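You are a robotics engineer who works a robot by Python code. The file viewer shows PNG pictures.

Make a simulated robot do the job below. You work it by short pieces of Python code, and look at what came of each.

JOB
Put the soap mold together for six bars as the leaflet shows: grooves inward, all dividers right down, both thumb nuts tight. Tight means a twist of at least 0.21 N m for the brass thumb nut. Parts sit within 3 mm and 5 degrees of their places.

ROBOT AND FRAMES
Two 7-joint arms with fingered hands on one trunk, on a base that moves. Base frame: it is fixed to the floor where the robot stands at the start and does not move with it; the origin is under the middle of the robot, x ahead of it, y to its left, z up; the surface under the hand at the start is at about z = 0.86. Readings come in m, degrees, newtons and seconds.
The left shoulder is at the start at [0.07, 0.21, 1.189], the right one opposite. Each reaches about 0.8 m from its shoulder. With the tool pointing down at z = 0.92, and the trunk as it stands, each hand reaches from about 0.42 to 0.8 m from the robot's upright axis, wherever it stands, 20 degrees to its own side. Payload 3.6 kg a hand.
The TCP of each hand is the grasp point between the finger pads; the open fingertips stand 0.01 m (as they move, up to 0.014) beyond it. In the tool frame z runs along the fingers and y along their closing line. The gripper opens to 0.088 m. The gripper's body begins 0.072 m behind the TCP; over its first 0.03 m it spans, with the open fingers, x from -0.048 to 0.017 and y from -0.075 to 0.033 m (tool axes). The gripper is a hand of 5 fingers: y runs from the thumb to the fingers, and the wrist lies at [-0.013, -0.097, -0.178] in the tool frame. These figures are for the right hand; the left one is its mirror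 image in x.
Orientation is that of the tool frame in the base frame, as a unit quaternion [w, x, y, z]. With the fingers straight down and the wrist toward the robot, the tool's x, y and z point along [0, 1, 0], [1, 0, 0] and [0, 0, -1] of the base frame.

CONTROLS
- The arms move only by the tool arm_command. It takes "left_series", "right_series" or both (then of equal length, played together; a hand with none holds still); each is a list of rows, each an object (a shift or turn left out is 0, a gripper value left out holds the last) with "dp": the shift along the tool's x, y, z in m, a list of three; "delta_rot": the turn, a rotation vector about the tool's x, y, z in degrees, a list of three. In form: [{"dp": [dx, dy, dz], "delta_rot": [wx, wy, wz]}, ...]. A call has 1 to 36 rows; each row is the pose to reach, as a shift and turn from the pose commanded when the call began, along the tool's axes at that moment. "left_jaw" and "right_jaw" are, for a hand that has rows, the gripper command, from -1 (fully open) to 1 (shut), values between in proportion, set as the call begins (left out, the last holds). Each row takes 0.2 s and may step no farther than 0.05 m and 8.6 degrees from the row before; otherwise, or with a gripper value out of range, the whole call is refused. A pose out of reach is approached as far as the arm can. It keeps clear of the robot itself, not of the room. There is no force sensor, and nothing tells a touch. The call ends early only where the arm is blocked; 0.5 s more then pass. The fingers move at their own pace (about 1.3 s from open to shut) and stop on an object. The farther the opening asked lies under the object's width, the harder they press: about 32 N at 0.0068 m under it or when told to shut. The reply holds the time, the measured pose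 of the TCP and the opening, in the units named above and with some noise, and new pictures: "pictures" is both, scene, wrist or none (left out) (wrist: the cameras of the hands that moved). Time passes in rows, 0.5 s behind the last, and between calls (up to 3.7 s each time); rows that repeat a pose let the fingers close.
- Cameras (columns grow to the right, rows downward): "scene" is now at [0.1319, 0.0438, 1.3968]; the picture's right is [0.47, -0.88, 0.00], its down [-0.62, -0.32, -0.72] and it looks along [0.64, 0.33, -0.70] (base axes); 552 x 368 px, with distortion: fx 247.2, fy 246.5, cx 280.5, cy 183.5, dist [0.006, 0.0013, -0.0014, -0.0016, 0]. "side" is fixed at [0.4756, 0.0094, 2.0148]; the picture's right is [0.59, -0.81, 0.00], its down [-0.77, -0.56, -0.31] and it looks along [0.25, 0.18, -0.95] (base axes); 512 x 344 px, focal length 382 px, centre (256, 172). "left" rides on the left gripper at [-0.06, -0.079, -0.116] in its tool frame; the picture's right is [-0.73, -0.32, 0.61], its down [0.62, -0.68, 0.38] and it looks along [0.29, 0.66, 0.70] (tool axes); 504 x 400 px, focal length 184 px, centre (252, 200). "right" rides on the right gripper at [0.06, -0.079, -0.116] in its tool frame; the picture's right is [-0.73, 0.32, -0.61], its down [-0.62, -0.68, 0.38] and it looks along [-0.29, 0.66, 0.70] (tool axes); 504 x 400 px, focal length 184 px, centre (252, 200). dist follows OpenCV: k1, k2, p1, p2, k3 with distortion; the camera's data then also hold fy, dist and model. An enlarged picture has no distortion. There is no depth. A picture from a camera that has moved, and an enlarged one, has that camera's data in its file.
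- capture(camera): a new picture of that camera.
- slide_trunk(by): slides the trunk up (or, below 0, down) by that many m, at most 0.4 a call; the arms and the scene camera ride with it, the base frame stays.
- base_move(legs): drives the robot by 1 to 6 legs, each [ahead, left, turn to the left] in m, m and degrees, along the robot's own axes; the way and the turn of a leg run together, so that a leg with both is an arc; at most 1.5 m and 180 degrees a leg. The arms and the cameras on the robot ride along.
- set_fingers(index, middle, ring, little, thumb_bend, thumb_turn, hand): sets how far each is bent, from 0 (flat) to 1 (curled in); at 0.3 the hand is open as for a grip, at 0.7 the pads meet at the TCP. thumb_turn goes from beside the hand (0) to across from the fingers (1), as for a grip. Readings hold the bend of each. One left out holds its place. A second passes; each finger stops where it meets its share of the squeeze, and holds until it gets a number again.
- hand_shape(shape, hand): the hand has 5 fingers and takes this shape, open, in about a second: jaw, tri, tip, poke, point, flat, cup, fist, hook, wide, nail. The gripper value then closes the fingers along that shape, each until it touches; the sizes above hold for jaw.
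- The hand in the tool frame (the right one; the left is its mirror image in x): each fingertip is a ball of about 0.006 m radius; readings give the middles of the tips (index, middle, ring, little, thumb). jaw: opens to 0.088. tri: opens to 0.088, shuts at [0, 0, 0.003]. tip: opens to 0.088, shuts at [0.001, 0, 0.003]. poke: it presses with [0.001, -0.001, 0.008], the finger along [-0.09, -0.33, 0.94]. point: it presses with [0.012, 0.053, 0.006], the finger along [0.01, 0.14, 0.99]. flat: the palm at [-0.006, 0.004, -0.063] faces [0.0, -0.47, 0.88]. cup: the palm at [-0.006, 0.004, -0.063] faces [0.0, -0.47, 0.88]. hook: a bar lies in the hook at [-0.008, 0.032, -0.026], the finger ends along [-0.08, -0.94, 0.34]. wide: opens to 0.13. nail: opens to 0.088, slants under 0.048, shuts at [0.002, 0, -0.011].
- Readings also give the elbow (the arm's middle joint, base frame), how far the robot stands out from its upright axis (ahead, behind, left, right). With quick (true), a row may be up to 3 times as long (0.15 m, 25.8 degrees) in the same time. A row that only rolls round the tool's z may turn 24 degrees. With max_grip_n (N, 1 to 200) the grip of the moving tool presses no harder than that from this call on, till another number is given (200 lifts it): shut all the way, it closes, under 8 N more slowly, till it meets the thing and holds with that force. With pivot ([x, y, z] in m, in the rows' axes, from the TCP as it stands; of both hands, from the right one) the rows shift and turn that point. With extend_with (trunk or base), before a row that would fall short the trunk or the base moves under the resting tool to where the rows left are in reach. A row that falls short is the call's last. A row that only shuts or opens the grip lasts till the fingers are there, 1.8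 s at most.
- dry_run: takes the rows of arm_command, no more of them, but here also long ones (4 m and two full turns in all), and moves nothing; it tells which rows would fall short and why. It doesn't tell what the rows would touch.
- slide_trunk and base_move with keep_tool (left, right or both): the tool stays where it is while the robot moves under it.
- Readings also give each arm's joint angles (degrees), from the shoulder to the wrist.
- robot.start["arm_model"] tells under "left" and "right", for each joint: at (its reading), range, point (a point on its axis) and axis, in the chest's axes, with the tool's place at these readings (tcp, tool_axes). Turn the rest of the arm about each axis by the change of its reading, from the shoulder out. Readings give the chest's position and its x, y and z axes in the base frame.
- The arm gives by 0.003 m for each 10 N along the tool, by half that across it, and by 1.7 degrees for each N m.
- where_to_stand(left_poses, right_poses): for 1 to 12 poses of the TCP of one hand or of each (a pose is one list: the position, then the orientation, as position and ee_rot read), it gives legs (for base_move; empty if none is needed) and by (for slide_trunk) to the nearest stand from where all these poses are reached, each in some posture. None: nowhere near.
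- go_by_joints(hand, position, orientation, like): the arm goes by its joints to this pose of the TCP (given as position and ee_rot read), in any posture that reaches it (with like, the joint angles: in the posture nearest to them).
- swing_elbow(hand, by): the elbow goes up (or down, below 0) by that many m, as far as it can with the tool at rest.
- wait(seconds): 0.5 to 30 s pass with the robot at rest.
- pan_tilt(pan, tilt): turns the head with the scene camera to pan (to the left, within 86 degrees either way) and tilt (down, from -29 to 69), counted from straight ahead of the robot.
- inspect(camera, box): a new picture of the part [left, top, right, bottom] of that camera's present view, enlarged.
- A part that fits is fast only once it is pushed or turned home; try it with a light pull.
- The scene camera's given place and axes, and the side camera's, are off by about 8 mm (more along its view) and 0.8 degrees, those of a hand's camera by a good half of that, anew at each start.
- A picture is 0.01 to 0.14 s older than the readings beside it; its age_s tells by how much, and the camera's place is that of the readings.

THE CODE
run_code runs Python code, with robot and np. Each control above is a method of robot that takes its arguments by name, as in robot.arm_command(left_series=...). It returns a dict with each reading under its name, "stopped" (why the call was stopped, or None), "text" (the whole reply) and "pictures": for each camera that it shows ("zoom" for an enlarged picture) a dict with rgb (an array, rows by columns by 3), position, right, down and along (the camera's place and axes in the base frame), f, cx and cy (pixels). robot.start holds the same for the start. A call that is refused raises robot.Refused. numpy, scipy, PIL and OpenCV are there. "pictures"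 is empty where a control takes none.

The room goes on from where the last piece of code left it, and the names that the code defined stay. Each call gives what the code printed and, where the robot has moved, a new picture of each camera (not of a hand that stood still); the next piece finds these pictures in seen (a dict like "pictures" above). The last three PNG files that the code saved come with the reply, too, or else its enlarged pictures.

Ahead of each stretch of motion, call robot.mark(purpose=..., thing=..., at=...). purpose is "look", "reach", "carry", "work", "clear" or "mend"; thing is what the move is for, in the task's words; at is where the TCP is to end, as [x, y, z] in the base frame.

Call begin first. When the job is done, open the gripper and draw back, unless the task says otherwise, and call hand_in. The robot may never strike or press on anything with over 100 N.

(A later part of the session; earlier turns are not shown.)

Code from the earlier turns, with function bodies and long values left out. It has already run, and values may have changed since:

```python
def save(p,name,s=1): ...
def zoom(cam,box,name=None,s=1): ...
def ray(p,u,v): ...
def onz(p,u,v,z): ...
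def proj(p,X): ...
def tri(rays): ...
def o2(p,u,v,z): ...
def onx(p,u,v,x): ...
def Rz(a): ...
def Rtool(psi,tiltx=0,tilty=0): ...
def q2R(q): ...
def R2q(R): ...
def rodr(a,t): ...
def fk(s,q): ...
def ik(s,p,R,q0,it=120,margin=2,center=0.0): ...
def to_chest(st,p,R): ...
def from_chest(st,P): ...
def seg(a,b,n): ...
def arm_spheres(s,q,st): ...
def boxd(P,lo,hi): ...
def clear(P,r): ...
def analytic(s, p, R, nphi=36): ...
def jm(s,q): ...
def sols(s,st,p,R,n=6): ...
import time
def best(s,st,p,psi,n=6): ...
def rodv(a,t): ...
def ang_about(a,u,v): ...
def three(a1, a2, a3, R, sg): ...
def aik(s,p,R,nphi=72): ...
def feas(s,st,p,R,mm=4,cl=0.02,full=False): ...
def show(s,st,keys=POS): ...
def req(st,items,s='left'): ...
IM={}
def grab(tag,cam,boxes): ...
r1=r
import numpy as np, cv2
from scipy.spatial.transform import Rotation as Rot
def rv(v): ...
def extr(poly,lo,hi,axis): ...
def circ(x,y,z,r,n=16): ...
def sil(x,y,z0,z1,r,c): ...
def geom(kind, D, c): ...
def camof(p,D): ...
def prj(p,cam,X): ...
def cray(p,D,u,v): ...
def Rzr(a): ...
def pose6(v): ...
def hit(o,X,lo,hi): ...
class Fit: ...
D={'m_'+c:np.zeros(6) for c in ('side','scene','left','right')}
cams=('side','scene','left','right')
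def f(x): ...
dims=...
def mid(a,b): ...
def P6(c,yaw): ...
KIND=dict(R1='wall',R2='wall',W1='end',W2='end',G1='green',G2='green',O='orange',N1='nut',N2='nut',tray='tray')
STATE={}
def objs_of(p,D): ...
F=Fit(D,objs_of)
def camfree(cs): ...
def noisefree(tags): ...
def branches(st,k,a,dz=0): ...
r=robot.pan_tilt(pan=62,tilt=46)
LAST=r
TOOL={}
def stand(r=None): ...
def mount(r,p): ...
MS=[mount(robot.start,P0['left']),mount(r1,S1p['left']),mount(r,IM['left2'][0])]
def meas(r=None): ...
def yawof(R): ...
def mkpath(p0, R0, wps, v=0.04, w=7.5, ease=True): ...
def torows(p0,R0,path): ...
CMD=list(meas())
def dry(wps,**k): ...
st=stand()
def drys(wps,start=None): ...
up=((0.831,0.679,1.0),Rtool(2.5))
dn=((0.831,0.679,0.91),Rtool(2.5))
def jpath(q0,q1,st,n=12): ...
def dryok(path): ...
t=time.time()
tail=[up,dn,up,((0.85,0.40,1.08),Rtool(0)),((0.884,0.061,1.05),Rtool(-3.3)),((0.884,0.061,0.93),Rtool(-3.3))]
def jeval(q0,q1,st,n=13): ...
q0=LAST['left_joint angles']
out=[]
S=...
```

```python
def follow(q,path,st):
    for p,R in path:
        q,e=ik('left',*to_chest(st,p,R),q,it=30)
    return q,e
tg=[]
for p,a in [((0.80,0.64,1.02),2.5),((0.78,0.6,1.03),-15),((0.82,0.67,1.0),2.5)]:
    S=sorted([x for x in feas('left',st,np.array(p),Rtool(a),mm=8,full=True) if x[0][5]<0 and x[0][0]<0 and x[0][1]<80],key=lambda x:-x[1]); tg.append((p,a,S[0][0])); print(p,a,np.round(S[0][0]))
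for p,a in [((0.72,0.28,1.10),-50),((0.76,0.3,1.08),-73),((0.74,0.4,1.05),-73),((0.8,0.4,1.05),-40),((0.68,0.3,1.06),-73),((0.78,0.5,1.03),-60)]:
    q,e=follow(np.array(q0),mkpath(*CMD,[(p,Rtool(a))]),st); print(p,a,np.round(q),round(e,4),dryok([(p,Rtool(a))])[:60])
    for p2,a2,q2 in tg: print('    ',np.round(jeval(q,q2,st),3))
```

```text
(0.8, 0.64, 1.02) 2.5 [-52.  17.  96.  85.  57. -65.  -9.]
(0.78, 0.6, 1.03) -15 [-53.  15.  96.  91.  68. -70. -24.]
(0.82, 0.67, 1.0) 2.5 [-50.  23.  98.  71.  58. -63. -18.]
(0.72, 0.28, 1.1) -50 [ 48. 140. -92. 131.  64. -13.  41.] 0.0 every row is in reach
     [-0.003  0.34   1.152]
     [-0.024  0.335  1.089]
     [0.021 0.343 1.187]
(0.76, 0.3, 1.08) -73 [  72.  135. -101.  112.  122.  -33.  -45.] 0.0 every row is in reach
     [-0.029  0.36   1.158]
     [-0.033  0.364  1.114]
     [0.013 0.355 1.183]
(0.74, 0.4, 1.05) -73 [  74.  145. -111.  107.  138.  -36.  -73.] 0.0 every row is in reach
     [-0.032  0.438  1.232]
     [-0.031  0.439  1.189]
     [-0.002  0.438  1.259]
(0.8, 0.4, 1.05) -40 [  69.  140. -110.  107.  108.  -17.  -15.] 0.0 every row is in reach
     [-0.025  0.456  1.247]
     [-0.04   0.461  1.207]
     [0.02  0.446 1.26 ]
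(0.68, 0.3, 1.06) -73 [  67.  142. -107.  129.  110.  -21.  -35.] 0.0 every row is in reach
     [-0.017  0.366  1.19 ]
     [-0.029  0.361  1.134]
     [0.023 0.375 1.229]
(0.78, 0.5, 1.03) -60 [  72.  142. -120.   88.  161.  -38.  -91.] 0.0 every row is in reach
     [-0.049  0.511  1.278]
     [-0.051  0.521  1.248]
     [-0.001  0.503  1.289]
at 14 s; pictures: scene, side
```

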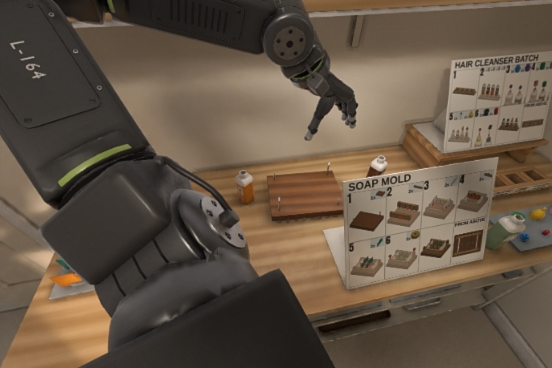

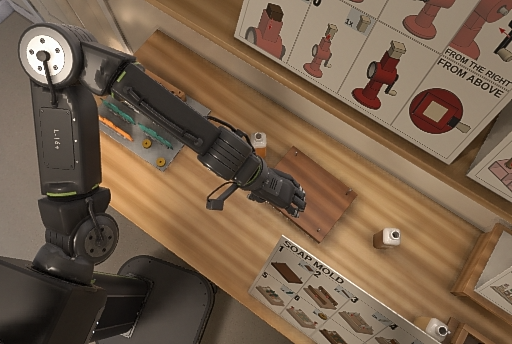

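```python
out=[]
for x in (0.74,0.8,0.86):
  for y in (0.1,0.2,0.3):
    for z in (1.08,1.14):
      for a in (-73,-50,-25):
        S=[s_ for s_ in feas('left',st,np.array([x,y,z]),Rtool(a),mm=8,full=True) if s_[0][5]<0 and 45<s_[0][1]<72]
        S.sort(key=lambda s_:np.linalg.norm(s_[0]-q0))
        for s_ in S[:1]: out.append((*jeval(q0,s_[0],st),(x,y,z),a,s_[0],s_[1],s_[3]))
out.sort(key=lambda o:-min(o[0],0.07)+0.3*o[1])
for o in out[:15]: print(np.round(o[:3],3),o[3],o[4],np.round(o[5]),round(o[6]),np.round(o[7],2))
```

```text
[0.061 0.102 0.373] (0.86, 0.1, 1.08) -25 [-23.  71.  28.  96.  46. -70.  49.] 11 [0.65 0.42 1.24]
[0.042 0.115 0.398] (0.86, 0.1, 1.08) -50 [-28.  69.  35.  91.  63. -60.  14.] 21 [0.65 0.43 1.24]
[0.034 0.109 0.341] (0.8, 0.1, 1.14) -50 [-39.  69.  52. 108.  62. -71.  25.] 10 [0.64 0.45 1.25]
[0.031 0.11  0.364] (0.8, 0.1, 1.08) -73 [-32.  64.  41.  99.  75. -63.  -9.] 18 [0.63 0.44 1.22]
[0.026 0.103 0.333] (0.8, 0.1, 1.14) -73 [-30.  67.  48. 101.  77. -72.  -7.] 9 [0.64 0.44 1.23]
[0.026 0.11  0.437] (0.8, 0.2, 1.14) -73 [-54.  56.  73. 105.  86. -73. -18.] 8 [0.6  0.51 1.24]
[0.031 0.127 0.492] (0.86, 0.2, 1.08) -50 [-39.  54.  58.  97.  64. -68.  -1.] 13 [0.6  0.48 1.2 ]
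[0.031 0.129 0.482] (0.86, 0.2, 1.08) -25 [-44.  57.  55. 104.  48. -70.  36.] 11 [0.61 0.49 1.21]
[0.025 0.11  0.362] (0.8, 0.1, 1.08) -50 [-28.  61.  39. 107.  54. -69.  22.] 12 [0.63 0.44 1.2 ]
[0.026 0.129 0.588] (0.86, 0.3, 1.08) -50 [-52.  46.  72.  96.  74. -67. -14.] 14 [0.56 0.53 1.2 ]
[0.02  0.118 0.473] (0.86, 0.2, 1.14) -50 [-50.  60.  69.  99.  71. -70.   3.] 11 [0.62 0.49 1.24]
[0.019 0.114 0.452] (0.8, 0.2, 1.08) -73 [-44.  51.  61. 104.  79. -71. -22.] 10 [0.59 0.5  1.19]
[0.025 0.133 0.591] (0.86, 0.3, 1.08) -25 [-54.  45.  70. 105.  55. -68.  21.] 12 [0.56 0.54 1.2 ]
[0.023 0.128 0.565] (0.86, 0.3, 1.08) -73 [-54.  51.  72.  85.  92. -72. -44.] 9 [0.58 0.52 1.22]
[0.014 0.118 0.463] (0.8, 0.2, 1.08) -50 [-41.  47.  60. 113.  59. -72.   7.] 9 [0.57 0.5  1.17]
at 14 s; pictures: none, as the robot has not moved
```

```python
tg=[o for o in out[:15]]
for p,a in [((0.76,0.10,1.12),-73),((0.8,0.12,1.08),-60),((0.78,0.16,1.1),-73),((0.82,0.18,1.09),-50)]:
    q,e=follow(np.array(q0),mkpath(*CMD,[(p,Rtool(a))]),st); print(p,a,np.round(q),round(e,4),clear(*arm_spheres('left',q,st)))
    rr=[(*jeval(q,o[5],st),o[3],o[4],o[5]) for o in tg]; rr.sort(key=lambda o:-min(o[0],0.07)+0.3*o[1])
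    for o in rr[:3]: print('    ',np.round(o[:3],3),o[3],o[4],np.round(o[5]))
    S=[s_ for s_ in feas('left',st,np.array(p),Rtool(a),mm=0,cl=-1,full=True) if s_[0][5]<0]; print('    nearest to singular',min(abs(s_[0][1]-90) for s_ in S))
```

```text
(0.76, 0.1, 1.12) -73 [ 28. 114. -54. 110. 103. -25.   1.] 0.0 (np.float64(0.06127256859259822), 'shelf')
     [0.061 0.089 0.239] (0.86, 0.1, 1.08) -25 [-23.  71.  28.  96.  46. -70.  49.]
     [0.061 0.102 0.264] (0.86, 0.1, 1.08) -50 [-28.  69.  35.  91.  63. -60.  14.]
     [0.027 0.124 0.4  ] (0.86, 0.2, 1.08) -50 [-39.  54.  58.  97.  64. -68.  -1.]
    nearest to singular 17.252782526397397
(0.8, 0.12, 1.08) -60 [ 18. 113. -54. 105.  88. -17.  24.] 0.0 (np.float64(0.06226655825795514), 'shelf')
     [0.062 0.101 0.226] (0.86, 0.1, 1.08) -25 [-23.  71.  28.  96.  46. -70.  49.]
     [0.062 0.113 0.246] (0.86, 0.1, 1.08) -50 [-28.  69.  35.  91.  63. -60.  14.]
     [0.057 0.119 0.26 ] (0.8, 0.1, 1.08) -73 [-32.  64.  41.  99.  75. -63.  -9.]
    nearest to singular 16.65144836112961
(0.78, 0.16, 1.1) -73 [ 44. 117. -74. 108. 114. -24. -18.] 0.0 (np.float64(0.06345409018940826), 'shelf')
     [0.061 0.123 0.278] (0.86, 0.1, 1.08) -25 [-23.  71.  28.  96.  46. -70.  49.]
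     [0.059 0.139 0.308] (0.86, 0.1, 1.08) -50 [-28.  69.  35.  91.  63. -60.  14.]
     [0.025 0.142 0.326] (0.8, 0.1, 1.08) -73 [-32.  64.  41.  99.  75. -63.  -9.]
    nearest to singular 24.987389273486542
(0.82, 0.18, 1.09) -50 [ 24. 120. -65. 107.  86. -13.  33.] 0.0 (np.float64(0.058572859970215566), 'shelf')
     [0.048 0.107 0.276] (0.86, 0.1, 1.08) -25 [-23.  71.  28.  96.  46. -70.  49.]
     [0.048 0.118 0.319] (0.8, 0.1, 1.08) -73 [-32.  64.  41.  99.  75. -63.  -9.]
     [0.048 0.118 0.299] (0.86, 0.1, 1.08) -50 [-28.  69.  35.  91.  63. -60.  14.]
    nearest to singular 25.020698074163903
at 14 s; pictures: none, as the robot has not moved
```

```python
p=np.array([0.86,0.09,1.075]);a=-32
q1,e=ik('left',*to_chest(st,p,Rtool(a)),[-23,73,26,94,50,-66,42]); print(np.round(q1),jeval(q0,q1,st))
assert jeval(q0,q1,st)[0]>0.05
robot.mark(purpose='reach',thing='long wall',at=[0.831,0.679,0.91])
LAST=robot.go_by_joints(hand='left',position=list(map(float,p)),orientation=R2q(Rtool(a)),like=[float(x) for x in q1]); print(LAST['text'])
CMD=[p,Rtool(a)]
print(dryok([((0.84,0.40,1.06),Rtool(-15))]+tail+[((0.884,0.061,1.05),Rtool(-3.3)),((0.82,0.40,1.06),Rtool(0)),((0.772,0.616,1.0),Rtool(2.5)),((0.772,0.616,0.91),Rtool(2.5))]))
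```

```text
[-23.  72.  26.  94.  50. -65.  42.] (np.float64(0.058210970407068394), np.float64(0.1022273523592573), np.float64(0.3744249039608261))
time_s: 17.3
left_position: [0.86, 0.0906, 1.0751]
left_ee_rot: [-0.001, 0.875, 0.484, 0.001]
left_opening: 0.0876
left_shape: jaw
left_bend: [0.3, 0.3, 0.3, 0.3, 0.3, 0.97]
left_fingertips: [[-0.0055, 0.0494, 0.0022], [0.0084, 0.0504, 0.0034], [0.0228, 0.0499, -0.0004], [0.036, 0.0481, -0.0163], [-0.001, -0.0497, 0.0003]]
left_joint angles: [-24.2, 72.1, 28.1, 95.5, 49.9, -65.5, 42.2]
left_elbow: [0.6534, 0.418, 1.2424]
right_position: [0.345, -0.1079, 1.3266]
right_ee_rot: [-0.001, 0.989, 0.146, -0.001]
right_opening: 0.0875
right_shape: jaw
right_bend: [0.3, 0.3, 0.3, 0.3, 0.3, 0.97]
right_fingertips: [[0.0047, 0.0495, 0.0024], [-0.0093, 0.0498, 0.003], [-0.0229, 0.05, 0.0004], [-0.0362, 0.0484, -0.0162], [0.0003, -0.0495, 0.0013]]
right_joint angles: [128.9, 12.0, -99.1, 99.7, 90.4, -81.1, 87.6]
right_elbow: [0.009, -0.0445, 1.5179]
trunk travel left (down, up): [-0.864, 0.076]
robot x, y, heading: [0.1503, 0.326, -73.1]
stands out: [0.535, 0.267, 0.674, 0.298]
chest position: [0.1582, 0.3236, 1.3273]
chest axes: [[0.2925, -0.9563, -0.0021], [0.9563, 0.2925, -0.0019], [0.0025, -0.0015, 1.0]]
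head pan, tilt: [61.9, 46.1]
row 7 (row 7: joint 1 at its end (1 is at the shoulder); short by 0.04 m and 0.0 degrees; another posture of the arm reaches the last pose; with extend_with the robot looks for a place from which the rows are in reach)
at 17 s; pictures: scene, left, side
```

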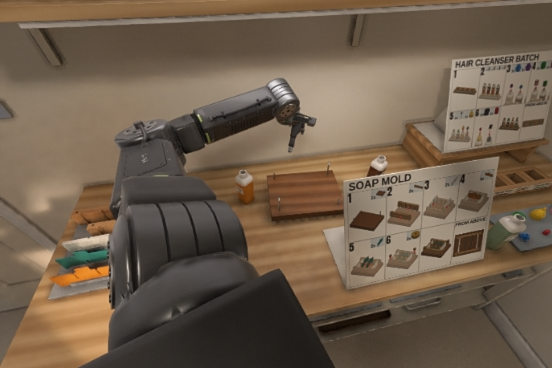

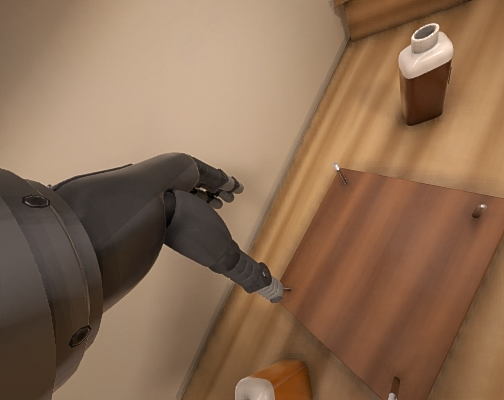

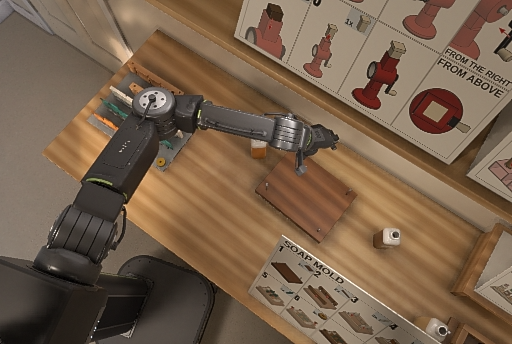

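```python
grab('left3','left',[[300,150,400,229],[410,170,504,245],[270,250,370,329],[340,320,440,400]]); MS.append(mount(LAST,IM['left3'][0])); print(MS[-1][1]); RD3=LAST
M1u=((0.884,0.061,1.05),Rtool(-3.3)); M1d=((0.884,0.061,0.93),Rtool(-3.3))
print('direct',dryok([M1u,M1d])[:120])
go=[((0.84,0.40,1.06),Rtool(-15)),up,dn,up]
print('rack',dryok(go)[:120])
for x,y,z,a in [(0.85,0.4,1.08,0),(0.85,0.4,1.08,-30),(0.85,0.4,1.08,-60),(0.9,0.4,1.06,0),(0.78,0.4,1.0,0),(0.78,0.35,1.0,-40),(0.72,0.3,1.0,-50),(0.9,0.4,1.06,-30)]:
    print((x,y,z,a),dryok(go+[((x,y,z),Rtool(a)),M1u,M1d])[:120])
path=mkpath(*CMD,go[:2],v=0.1,w=20)+mkpath(np.array(up[0]),up[1],[((0.85,0.4,1.08),Rtool(0)),M1u,M1d],v=0.05); print(len(path),dryok(path))
```

```text
[-0.0606 -0.077  -0.1176]
direct every row is in reach
rack every row is in reach
(0.85, 0.4, 1.08, 0) row 7 (row 7: joint 1 at its end (1 is at the shoulder); short by 0.04 m and 0.0 degrees; another posture of the arm rea
(0.85, 0.4, 1.08, -30) every row is in reach
(0.85, 0.4, 1.08, -60) every row is in reach
(0.9, 0.4, 1.06, 0) every row is in reach
(0.78, 0.4, 1.0, 0) every row is in reach
(0.78, 0.35, 1.0, -40) every row is in reach
(0.72, 0.3, 1.0, -50) every row is in reach
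(0.9, 0.4, 1.06, -30) every row is in reach
24 row 23, 24 (row 23: joint 1 at its end (1 is at the shoulder); short by 0.016 m and 0.0 degrees; another posture of the arm reaches the last pose; with extend_with the robot looks for a place from which the rows are in reach)
at 17 s; pictures: scene, side, 111_zoom.png, 112_zoom.png, 113_zoom.png
```

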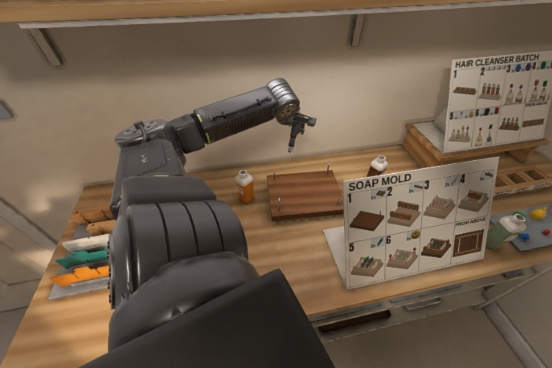

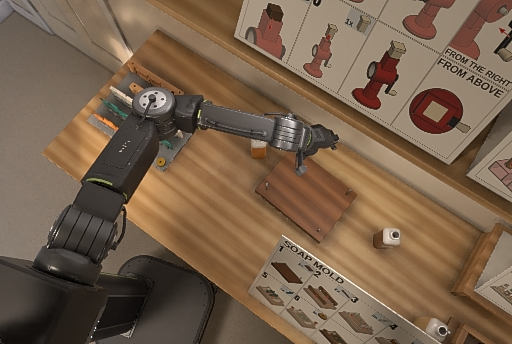

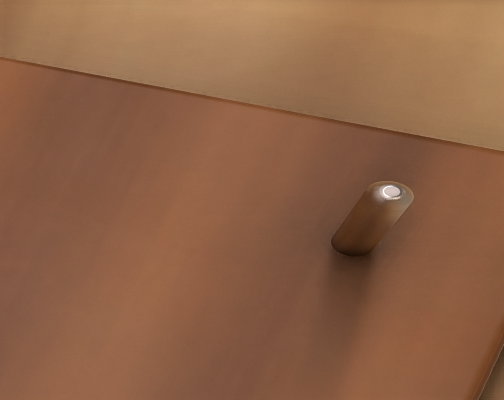

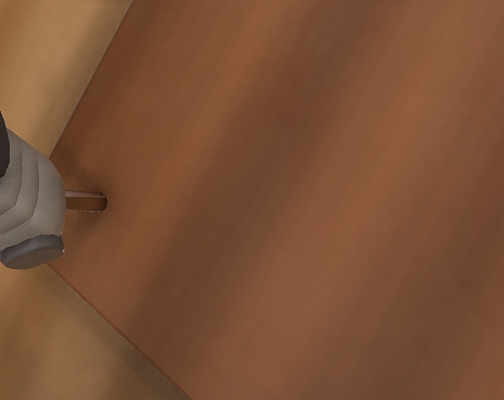

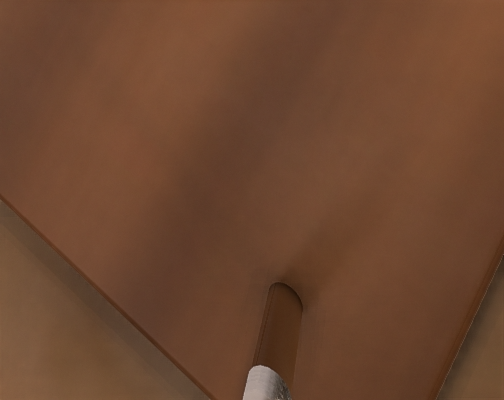

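```python
def jawv(op): return float(np.clip(1-op/0.044,-1,1))
def status(r=None):
    r=r or LAST; p,R=meas(r); e=Rot.from_matrix(R@CMD[1].T).as_rotvec(degrees=True)
    print('t',r['time_s'],'stopped:',r['stopped'],'| tcp',p,'yaw %.2f'%yawof(R),'| err mm',np.round((p-CMD[0])*1000,1),'deg',np.round(e,2),'| open',r['left_opening'],'| q',r['left_joint angles'],'chest',r['chest position'])
def play(path,op=None,check=True,**kw):
    global LAST,CMD
    rows=torows(*CMD,path)
    if check:
        d=robot.dry_run(left_series=rows)
        if 'left hand would fall short' in d: print('NOT MOVED:',d['text'][:300]); return False
    if op is not None: kw['left_jaw']=jawv(op)
    LAST=robot.arm_command(left_series=rows,**kw); CMD=[np.array(path[-1][0],float),path[-1][1]]
    status()
    if LAST['stopped']: print(LAST['text'][:400])
    return not LAST['stopped']
def move(wps,op=None,v=0.04,w=7.5,check=True,ease=True,**kw): return play(mkpath(*CMD,wps,v=v,w=w,ease=ease),op,check,**kw)
robot.mark(purpose='reach',thing='far long wall',at=[0.831,0.679,0.908])
move([((0.85,0.30,1.075),Rtool(-20)),((0.835,0.55,1.03),Rtool(-4)),((0.831,0.679,0.975),Rtool(2.5))],op=0.04)
print(LAST['left_fingertips'])
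```

```text
t 21.3 stopped: None | tcp [0.8305 0.6811 0.975 ] yaw 2.59 | err mm [-0.5  2.1  0. ] deg [ 0.08 -0.08  0.09] | open 0.0397 | q [-50.6, 25.3, 94.6, 63.1, 61.5, -57.1, -22.0] chest [0.1561, 0.3262, 1.3283]
[[-0.0046, 0.0265, 0.0035], [0.0092, 0.026, 0.0026], [0.0231, 0.0257, 0.0001], [0.0355, 0.0282, -0.0098], [-0.0002, -0.0263, 0.0021]]
at 21 s; pictures: scene, left, side
```

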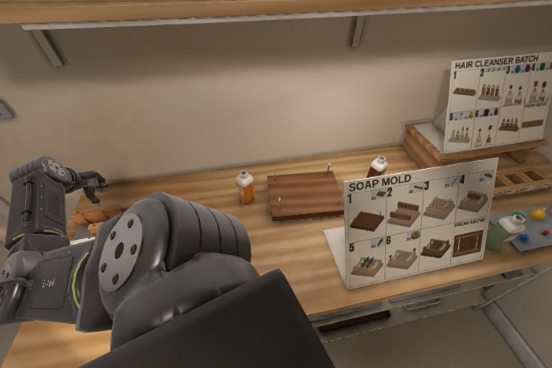

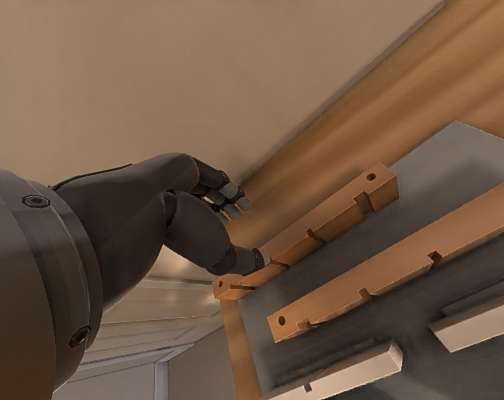

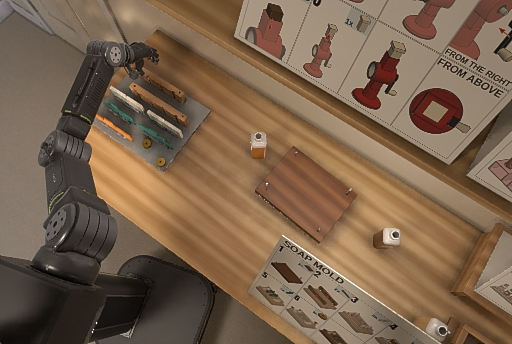

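```python
FULL={}; HM={}; READ={}
def handmask(rgb):
    im=cv2.GaussianBlur(rgb,(3,3),0).astype(float); mx=im.max(2); mn=im.min(2)
    reg=np.zeros(mx.shape,np.uint8); cv2.fillPoly(reg,[np.array([(0,160),(160,145),(205,148),(262,190),(262,225),(292,280),(280,310),(215,290),(160,262),(110,320),(100,360),(60,400),(0,400)])],1)
    body=np.zeros_like(reg); cv2.fillPoly(body,[np.array([(0,165),(50,183),(110,163),(165,150),(197,152),(205,195),(170,250),(106,310),(98,350),(58,400),(0,400)])],1)
    m=((((mx-mn)/np.maximum(mx,1)<0.33)&(mx<150))&(reg>0))|(body>0)
    return cv2.dilate(m.astype(np.uint8),np.ones((5,5),np.uint8))>0
def maskfn(p,q,X):
    if p['cam']!='left' or p['tag'] not in HM: return np.ones(len(q),bool)
    u=np.clip(((q[:,0]-p['cx'])/p['f']*184.5+252).astype(int),0,503); v=np.clip(((q[:,1]-p['cy'])/p['f']*184.5+200).astype(int),0,399)
    return ~HM[p['tag']][v,u]
F.maskfn=maskfn
def look(tag,boxes,state=None):
    p=dict(robot.capture(camera='left')['pictures']['left']); p['cam']='left'; p['tag']=tag; FULL[tag]=p; HM[tag]=handmask(p['rgb']); READ[tag]=LAST; TOOL[tag]=meas()
    if state is not None: STATE[tag]=dict(state)
    D['n_'+tag]=np.zeros(6); IM[tag]=[]; return grab(tag,'left',boxes)
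HM['left3']=handmask(robot.start['pictures']['left']['rgb']); HM['left2']=HM['left3'];HM['left1']=HM['left3'];HM['left0']=HM['left3']
a=look('left4',[[290,140,430,251],[200,235,340,346],[330,215,504,353],[255,305,415,400],[400,110,504,193]])
MS.append(mount(LAST,a[0])); print(MS[-1][1])
newt=['left2','scene2','left3','left4']
for t_ in newt:
    D.setdefault('n_'+t_,np.zeros(6))
F.draw(a[0],'a.png'); F.draw(IM['left3'][0],'b.png'); F.draw(IM['left2'][1],'c.png');
```

```text
[-0.0614 -0.0772 -0.1159]
at 21 s; pictures: a.png, b.png, c.png
```

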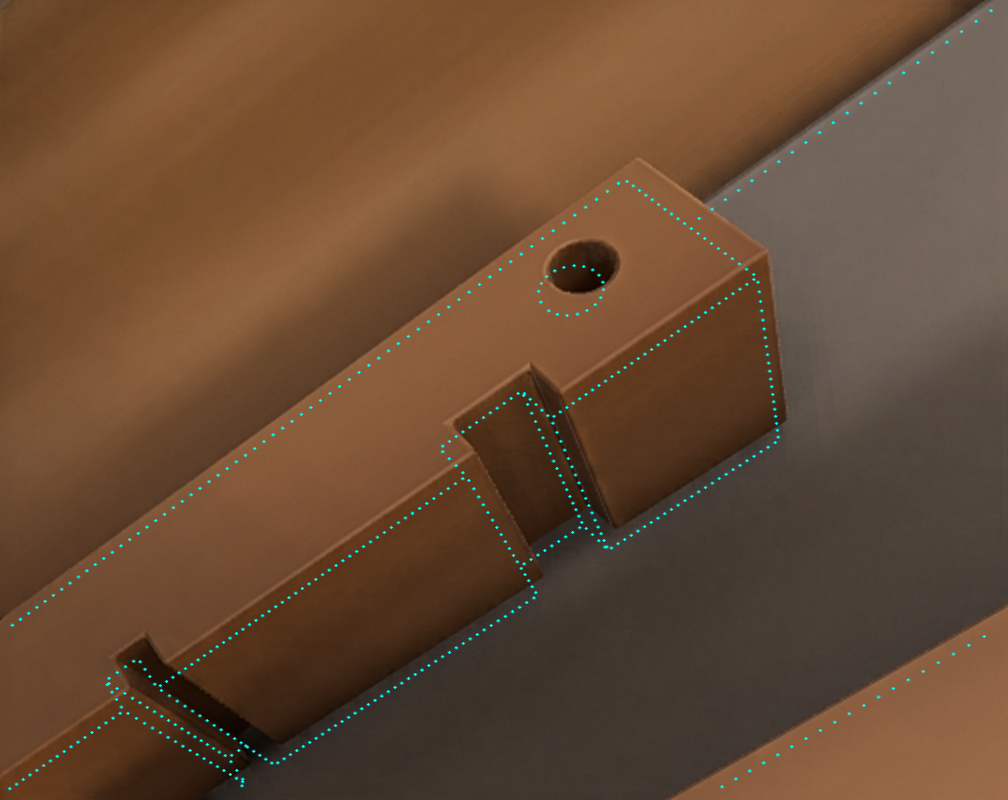

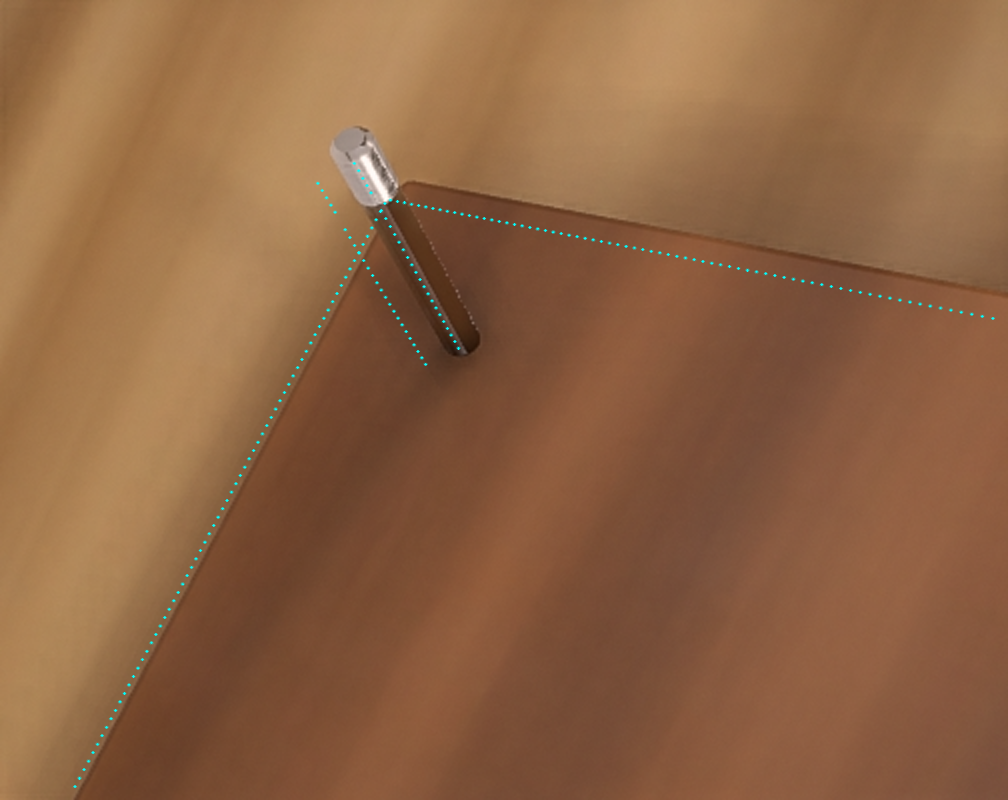

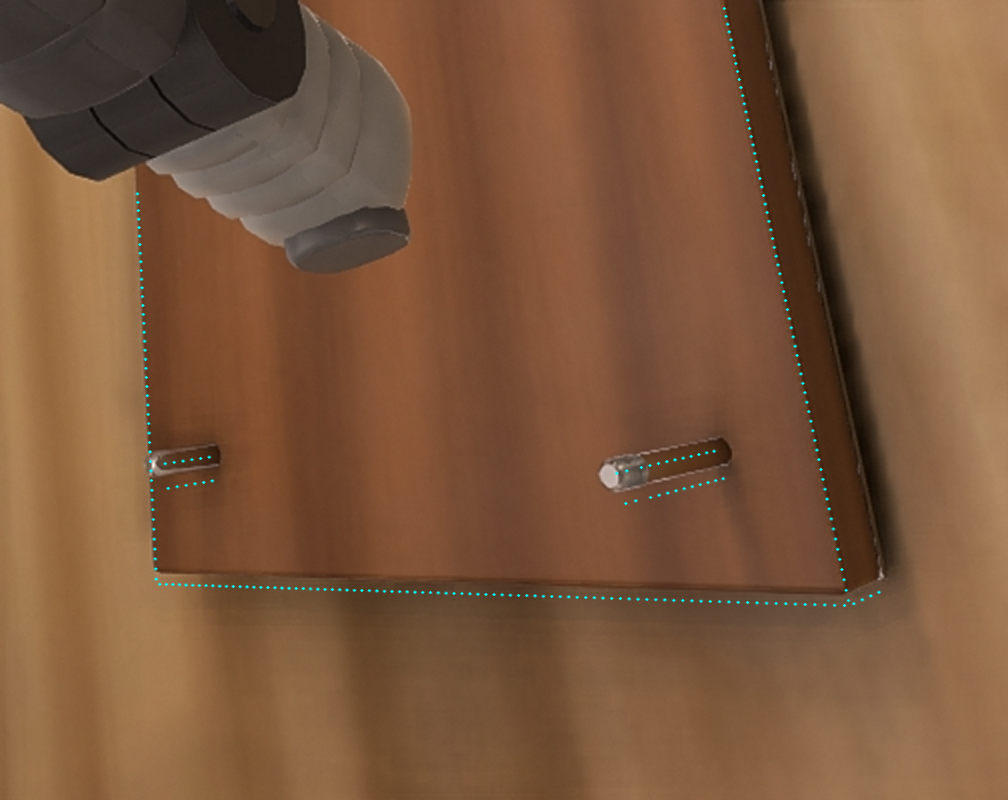

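```python
big=np.r_[[0.004]*3,[0.01]*3]
for t_ in newt:
    F.run(IM[t_],{'n_'+t_:(np.zeros(6),big)},rads=(18,14,10,6,4,2,2)); print(t_,D['n_'+t_][:3],np.degrees(D['n_'+t_][3:]),F.sd['n_'+t_])
F.draw(a[0],'a.png'); F.draw(IM['left3'][0],'b.png'); F.draw(a[1],'c.png');
```

```text
[('left2', 183, 0.16), ('left2', 185, 0.23)]
left2 [-0.0008  0.0012 -0.0004] [-0.2315  0.0832 -0.0998] [0.0014 0.0013 0.0006 0.0023 0.0024 0.0015]
[('scene2', 303, 0.18)]
scene2 [ 0.0007 -0.0003  0.0002] [ 0.0106 -0.0563 -0.0165] [0.0022 0.0018 0.0011 0.0021 0.0026 0.0014]
[('left3', 178, 0.14), ('left3', 89, 0.08), ('left3', 71, 0.15), ('left3', 88, 0.27)]
left3 [-0.0002  0.0022  0.0021] [-0.1038 -0.2553  0.08  ] [0.0003 0.0005 0.0002 0.0013 0.0009 0.001 ]
[('left4', 408, 0.31), ('left4', 547, 0.29), ('left4', 442, 0.49), ('left4', 507, 0.47), ('left4', 26, 0.76)]
left4 [-0.0009  0.0023 -0.0001] [-0.238  -0.0967 -0.0406] [0.0002 0.0001 0.0001 0.0006 0.0008 0.0005]
at 21 s; pictures: a.png, b.png, c.png
```

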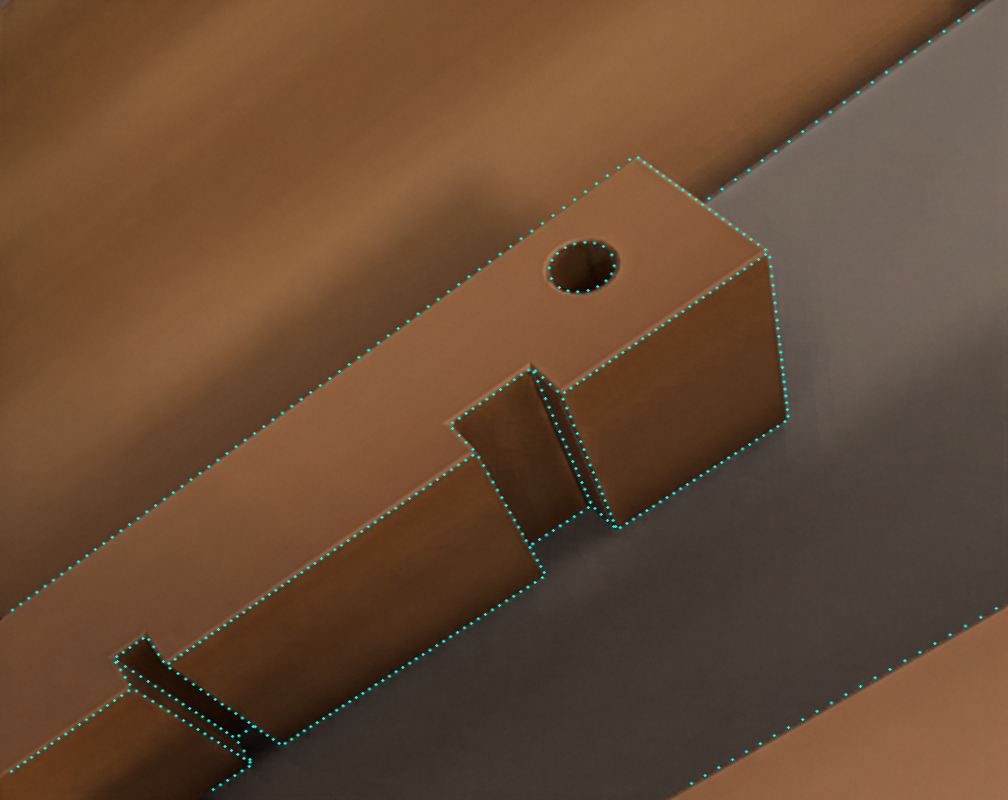

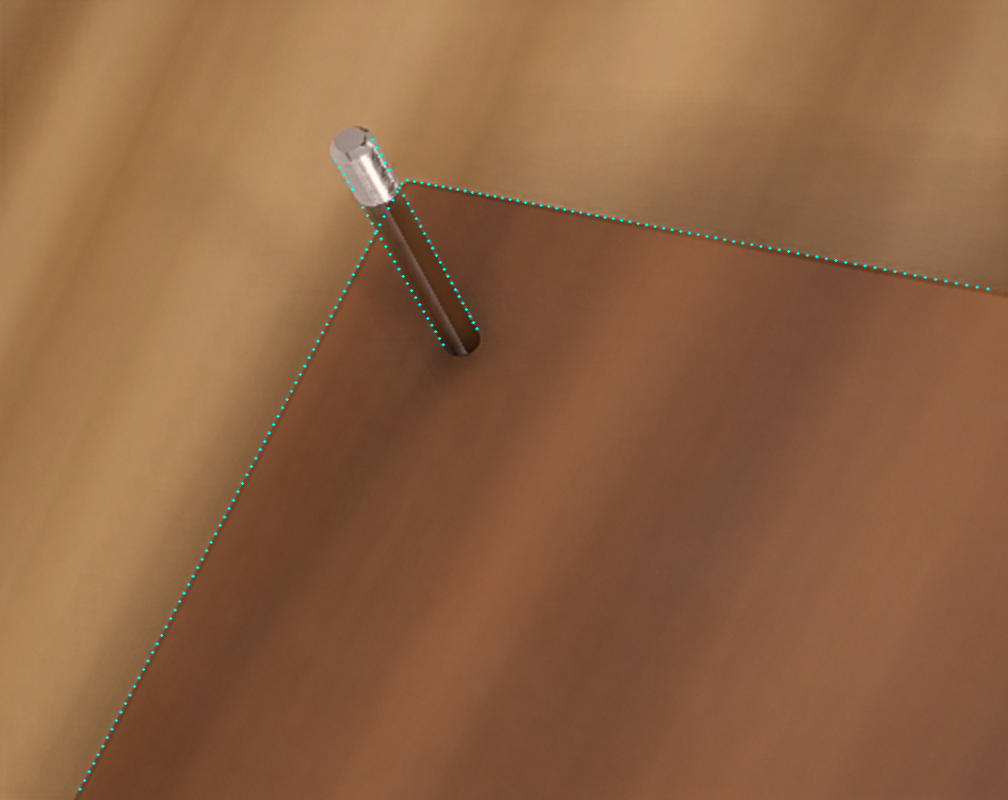

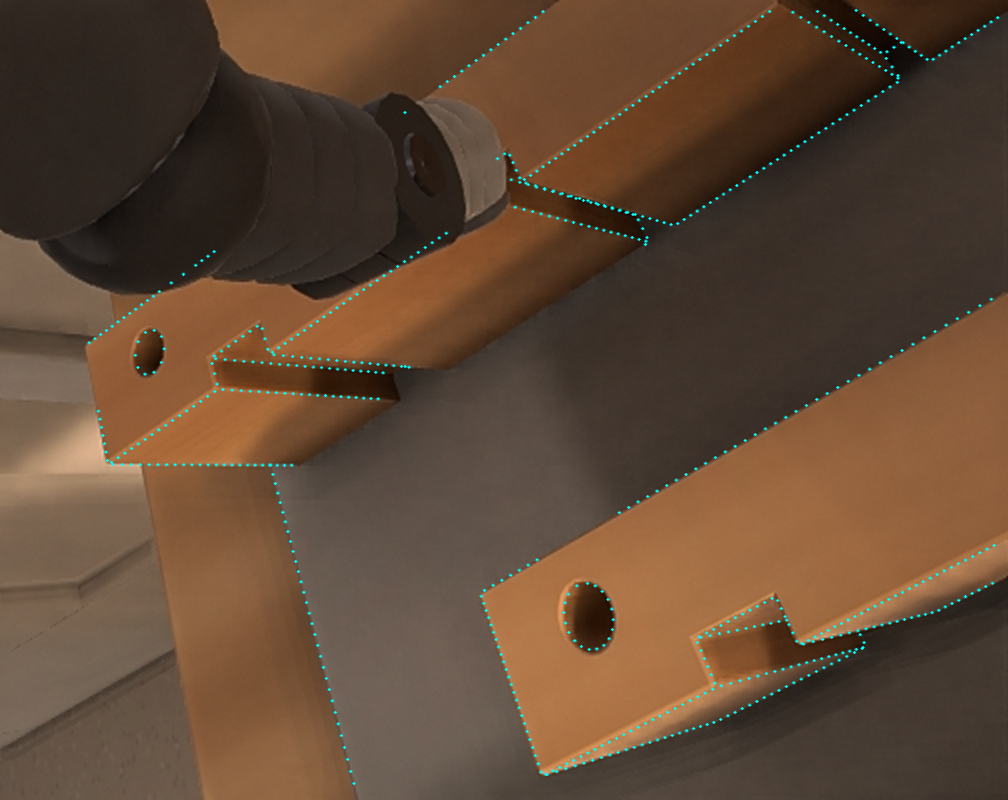

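```python
allims=[p for t in IM for p in IM[t]]
def noisefree(tags,sp=0.001,sr=0.001):
    out={}
    for t in tags:
        if t.startswith('side'): continue
        D.setdefault('n_'+t,np.zeros(6)); out['n_'+t]=(np.zeros(6),np.r_[[sp]*3,[sr]*3])
    return out
# start with the common part moved into the mount
for it,(sp,sr) in enumerate([(0.001,0.001)]):
    free={**camfree(cams),**noisefree(IM,sp,sr),'zt':(None,0.01),'base':(None,[.01,.01,.01,.05,0,0])}
    for k in KIND: free[k]=(None,[.01,.01,0,0.05 if KIND[k]!='nut' else 0,0,0])
    for k in dims: free[k]=(None,0.001 if k not in('pH','sH') else 0)
    F.run(allims,free,rads=(3,2,2),verbose=False)
print({k:float(round(D[k][0]*1000,2)) for k in dims})
for k in list(KIND)+['base']: print(k,D[k][:3],np.degrees(D[k][3]))
print(D['zt'])
for c in cams: print(c,D['m_'+c][:3],np.degrees(D['m_'+c][3:]),F.sd['m_'+c])
for t_ in IM:
    if 'n_'+t_ in D: print(t_,D['n_'+t_][:3]*1000,np.degrees(D['n_'+t_][3:]),F.sd['n_'+t_][:3]*1000)
for t_,rd in [('left0',robot.start),('left1',r1),('left2',r),('left3',RD3),('left4',READ['left4'])]:
    R,t=camof(IM[t_][0],D); p,Rt=meas(rd); print(t_,'solved cam in TCP reading frame',Rt.T@(t-p),'nominal',Rt.T@(IM[t_][0]['position']-p), 'world diff', IM[t_][0]['position']-p-Rt@np.array([-0.06,-0.079,-0.116]))
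```

```text
{'wL': 223.43, 'wT': 19.83, 'wH': 49.49, 'gd': 4.95, 'g1': 25.5, 'g2': 80.01, 'gw1': 5.45, 'gw2': 11.24, 'pa': 98.01, 'hy': -2.02, 'hr': 3.49, 'eL': 127.66, 'eT': 9.91, 'eH': 49.53, 'egw': 5.32, 'egd': 4.04, 'cL': 127.54, 'dT': 3.87, 'dH': 49.72, 'tw': 27.81, 'tH': 65.8, 'sw': 5.16, 'csd': 25.44, 'oL': 156.12, 'osd': 24.59, 'nr': 14.07, 'nH': 15.99, 'nhr': 3.19, 'tL': 319.14, 'tW': 257.87, 'bL': 248.76, 'bW': 188.87, 'bT': 25.0, 'pb': 71.83, 'pr': 2.76, 'sr': 2.67, 'sH': 66.0, 'pH': 30.0}
R1 [0.8318 0.6756 0.    ] 92.18353045854677
R2 [0.7717 0.6132 0.    ] 92.25279143275567
W1 [0.7231 0.7091 0.    ] -87.54686218432225
W2 [0.7296 0.5533 0.    ] -87.63593973752508
G1 [0.6732 0.7072 0.    ] 92.35812695250115
G2 [0.6796 0.5512 0.    ] 92.37576781250198
O [0.624  0.6871 0.    ] 92.33817881683596
N1 [0.645  0.5632 0.    ] 0.0
N2 [0.6245 0.4862 0.    ] 0.0
tray [0.7285 0.6306 0.    ] 92.40126371683921
base [0.8118 0.0619 0.892 ] 86.44335937414077
[0.8702]
side [ 0.0046 -0.0032 -0.0015] [ 0.0561 -0.0254  0.125 ] [0.0013 0.0016 0.0022 0.0009 0.0009 0.0014]
scene [ 0.0039 -0.001   0.0035] [ 0.1656 -0.0077 -0.4212] [0.0013 0.0018 0.0018 0.0011 0.0014 0.0014]
left [ 0.0031  0.0042 -0.0038] [-0.2565  0.3064 -0.2494] [0.0015 0.0012 0.0017 0.0011 0.0008 0.0011]
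right [ 0.0015 -0.0016  0.0015] [ 0.2246 -0.1683  0.1235] [0.0016 0.0014 0.0017 0.0012 0.0011 0.0013]
left0 [ 0.0633 -0.1671 -0.8726] [0.0194 0.0247 0.0369] [0.6698 0.6905 0.6608]
right0 [-0.5242  0.5349 -0.6428] [-0.0085 -0.0219 -0.0372] [0.7522 0.7708 0.7529]
scene1 [0.074  0.0216 0.1781] [-0.0005  0.0014  0.0033] [0.8304 0.8235 0.8147]
left1 [-0.1826 -0.7925  0.3168] [ 0.0893  0.0349 -0.007 ] [0.6697 0.6358 0.6487]
right1 [ 0.6437 -0.6572  0.7601] [0.0148 0.0172 0.0406] [0.7561 0.7737 0.754 ]
left2 [ 0.5085  0.0713 -0.5858] [-0.0195  0.0228 -0.0219] [0.7807 0.8216 0.7344]
scene2 [ 0.0337 -0.0503 -0.0799] [ 0.0022 -0.0015 -0.0075] [0.8357 0.8271 0.8192]
left3 [0.3554 0.555  1.3911] [ 0.005  -0.0696  0.0346] [0.6155 0.6136 0.5819]
left4 [-0.5107  0.6542 -0.5444] [-0.1014 -0.0043 -0.0495] [0.5832 0.6263 0.6091]
left0 solved cam in TCP reading frame [-0.0594 -0.0834 -0.1159] nominal [-0.0583 -0.0766 -0.1161] world diff [0.0024 0.0017 0.0001]
left1 solved cam in TCP reading frame [-0.059  -0.0851 -0.116 ] nominal [-0.0581 -0.0796 -0.1166] world diff [-0.0005  0.0019  0.0006]
left2 solved cam in TCP reading frame [-0.0611 -0.0856 -0.1172] nominal [-0.0599 -0.0787 -0.118 ] world diff [ 0.0002 -0.0002  0.002 ]
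left3 solved cam in TCP reading frame [-0.0608 -0.0829 -0.1154] nominal [-0.0606 -0.077  -0.1176] world diff [ 0.0014 -0.0015  0.0016]
left4 solved cam in TCP reading frame [-0.0615 -0.0842 -0.1155] nominal [-0.0614 -0.0772 -0.1159] world diff [ 0.0019 -0.0013 -0.0001]
at 21 s; pictures: none, as the robot has not moved
```

```python
Rn=Rot.from_matrix([m[0] for m in MS]).mean().as_matrix()
CAMR=Rn@rv(D['m_left'][3:]); CAMT=np.array([-0.0603,-0.0842,-0.116])
def toolpose(tag,D=D):
    R,t=camof(FULL[tag],D); Rt=R@CAMR.T; return Rt,t-Rt@CAMT
def corr(tag,p,R):
    # command that brings the tool (as solved in this view) to p,R
    Rt,tt=toolpose(tag); return CMD[0]+(np.array(p)-tt), R@Rt.T@CMD[1]
Rt,tt=toolpose('left4'); print(tt,yawof(Rt),CMD[0],meas()[0])
g=np.array([D['R1'][0],D['R1'][1]-0.002,0.906]); yw=np.degrees(D['R1'][3])-90
pc,Rc=corr('left4',g,Rtool(yw)); print(pc,yawof(Rc))
robot.mark(purpose='reach',thing='far long wall',at=list(map(float,g)))
move([((pc[0],pc[1],0.94),Rc),(pc,Rc)],v=0.02,pictures='wrist')
save(LAST['pictures']['left'],'a.png',2); zoom('left',[170,150,330,310],'b.png',2)
```

```text
[0.8306 0.68   0.9746] 2.4800298268417467 [0.831 0.679 0.975] [0.8305 0.6811 0.975 ]
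[0.8322 0.6726 0.9064] 2.2033933288692484
t 23.6 stopped: None | tcp [0.8324 0.6721 0.9062] yaw 1.94 | err mm [ 0.2 -0.5 -0.2] deg [-0.14  0.13 -0.26] | open 0.0397 | q [-44.1, 27.9, 90.9, 50.9, 62.7, -49.5, -31.2] chest [0.1561, 0.3262, 1.3283]
at 24 s; pictures: scene, left, side, a.png, b.png
```

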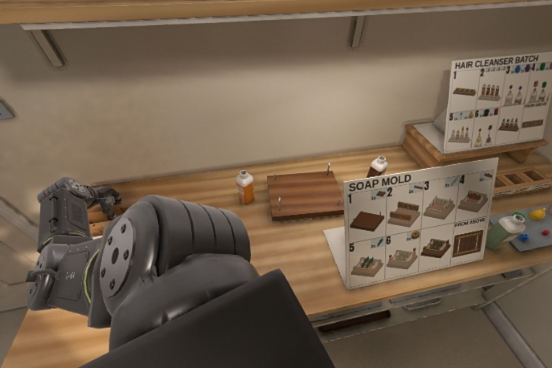

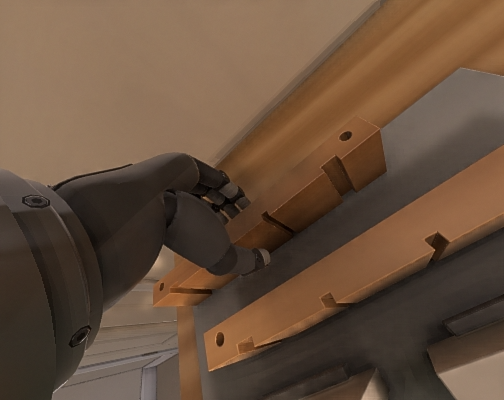

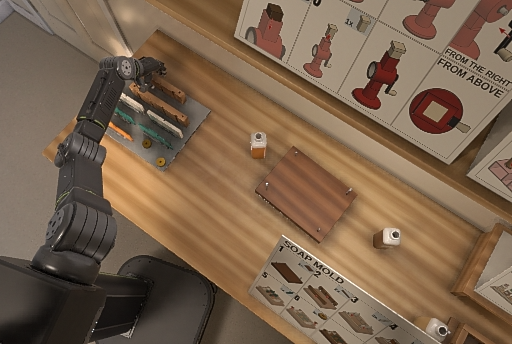

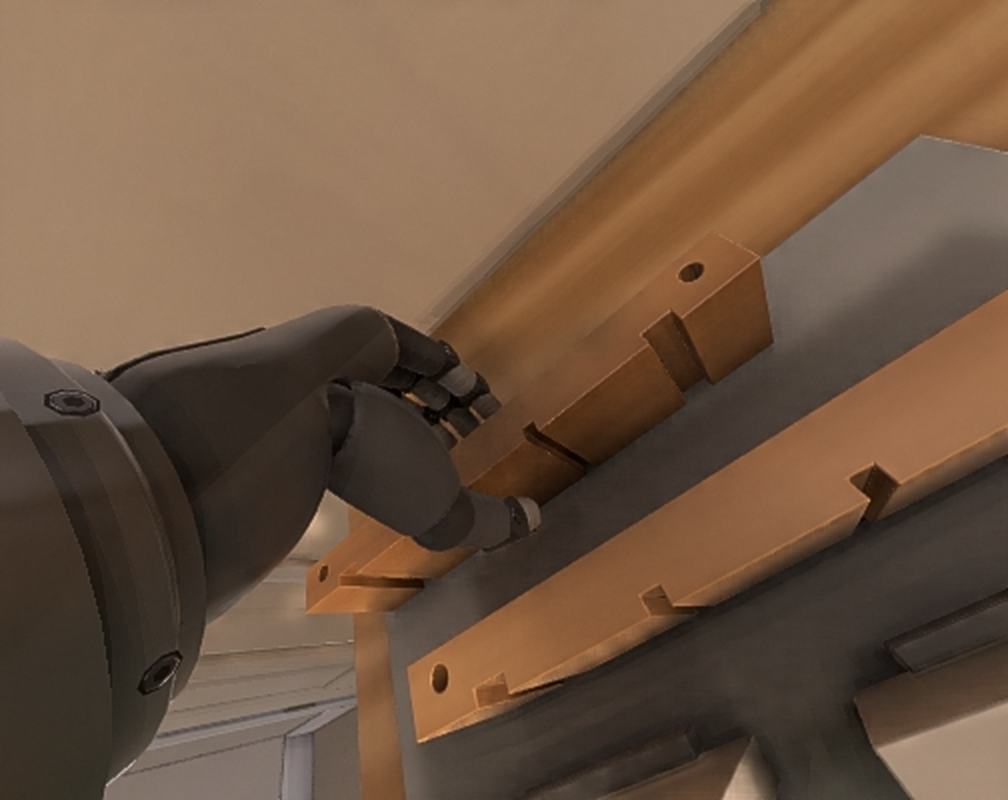

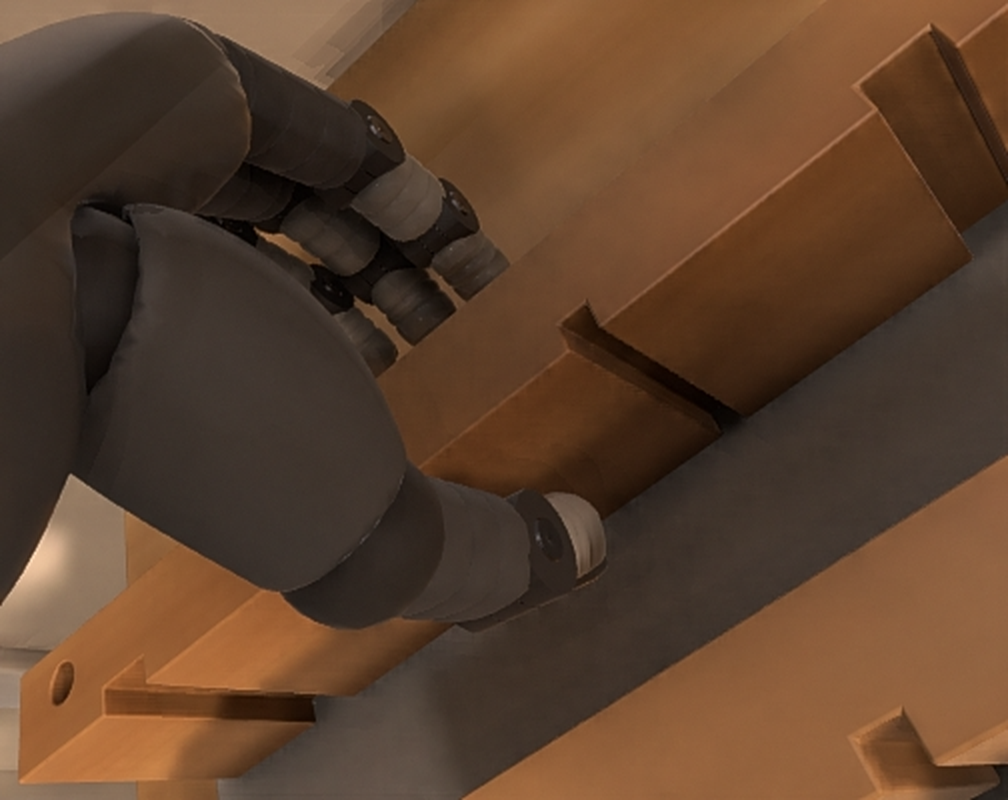

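```python
WB=[[290,105,410,200],[225,165,345,260],[145,245,245,324]]
a=look('left5',WB+[[195,280,345,400],[330,190,504,328]])
F.run(a,{'n_left5':(np.zeros(6),big)},rads=(14,10,6,4,2,2)); print(D['n_left5'][:3]*1000,np.degrees(D['n_left5'][3:])); Rt,tt=toolpose('left5'); print(tt,yawof(Rt))
def grip(op,n=None):
    kw={} if n is None else dict(max_grip_n=n)
    return play([tuple(CMD)],op=op,check=False,**kw)
grip(0,25); print(LAST['left_fingertips'],LAST['left_bend'])
a=look('left6',WB+[[195,280,345,400],[330,190,504,328]])
D['R1_0']=D['R1'].copy()
F.run(a,{'n_left6':(np.zeros(6),big)},use=['R2','W1','W2','tray'],rads=(14,10,6,4,2,2))
F.draw(a[0],'a.png');F.draw(a[1],'b.png');F.draw(a[2],'c.png');
```

```text
[('left5', 347, 0.32), ('left5', 334, 0.18), ('left5', 292, 0.5), ('left5', 455, 0.33), ('left5', 348, 0.49)]
[0.6447 1.3028 0.7283] [-0.0812  0.052   0.0223]
[0.8335 0.6724 0.9054] 2.057832234003972
t 25.6 stopped: None | tcp [0.8327 0.672  0.9061] yaw 1.94 | err mm [ 0.5 -0.6 -0.3] deg [-0.22  0.05 -0.26] | open 0.0116 | q [-44.1, 27.9, 90.9, 50.9, 62.8, -49.5, -31.2] chest [0.1563, 0.3263, 1.3283]
[[-0.0011, 0.0135, 0.0027], [0.0086, 0.0105, 0.0031], [0.0233, 0.0074, -0.0012], [0.0349, 0.007, -0.0111], [-0.0028, -0.0145, 0.0021]] [0.63, 0.66, 0.7, 0.7, 0.62, 1.0]
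[('left6', 12, 0.06), ('left6', 8, 0.33), ('left6', 13, 0.22), ('left6', 409, 0.26), ('left6', 321, 0.34)]
at 26 s; pictures: scene, left, side, a.png, b.png, c.png
```

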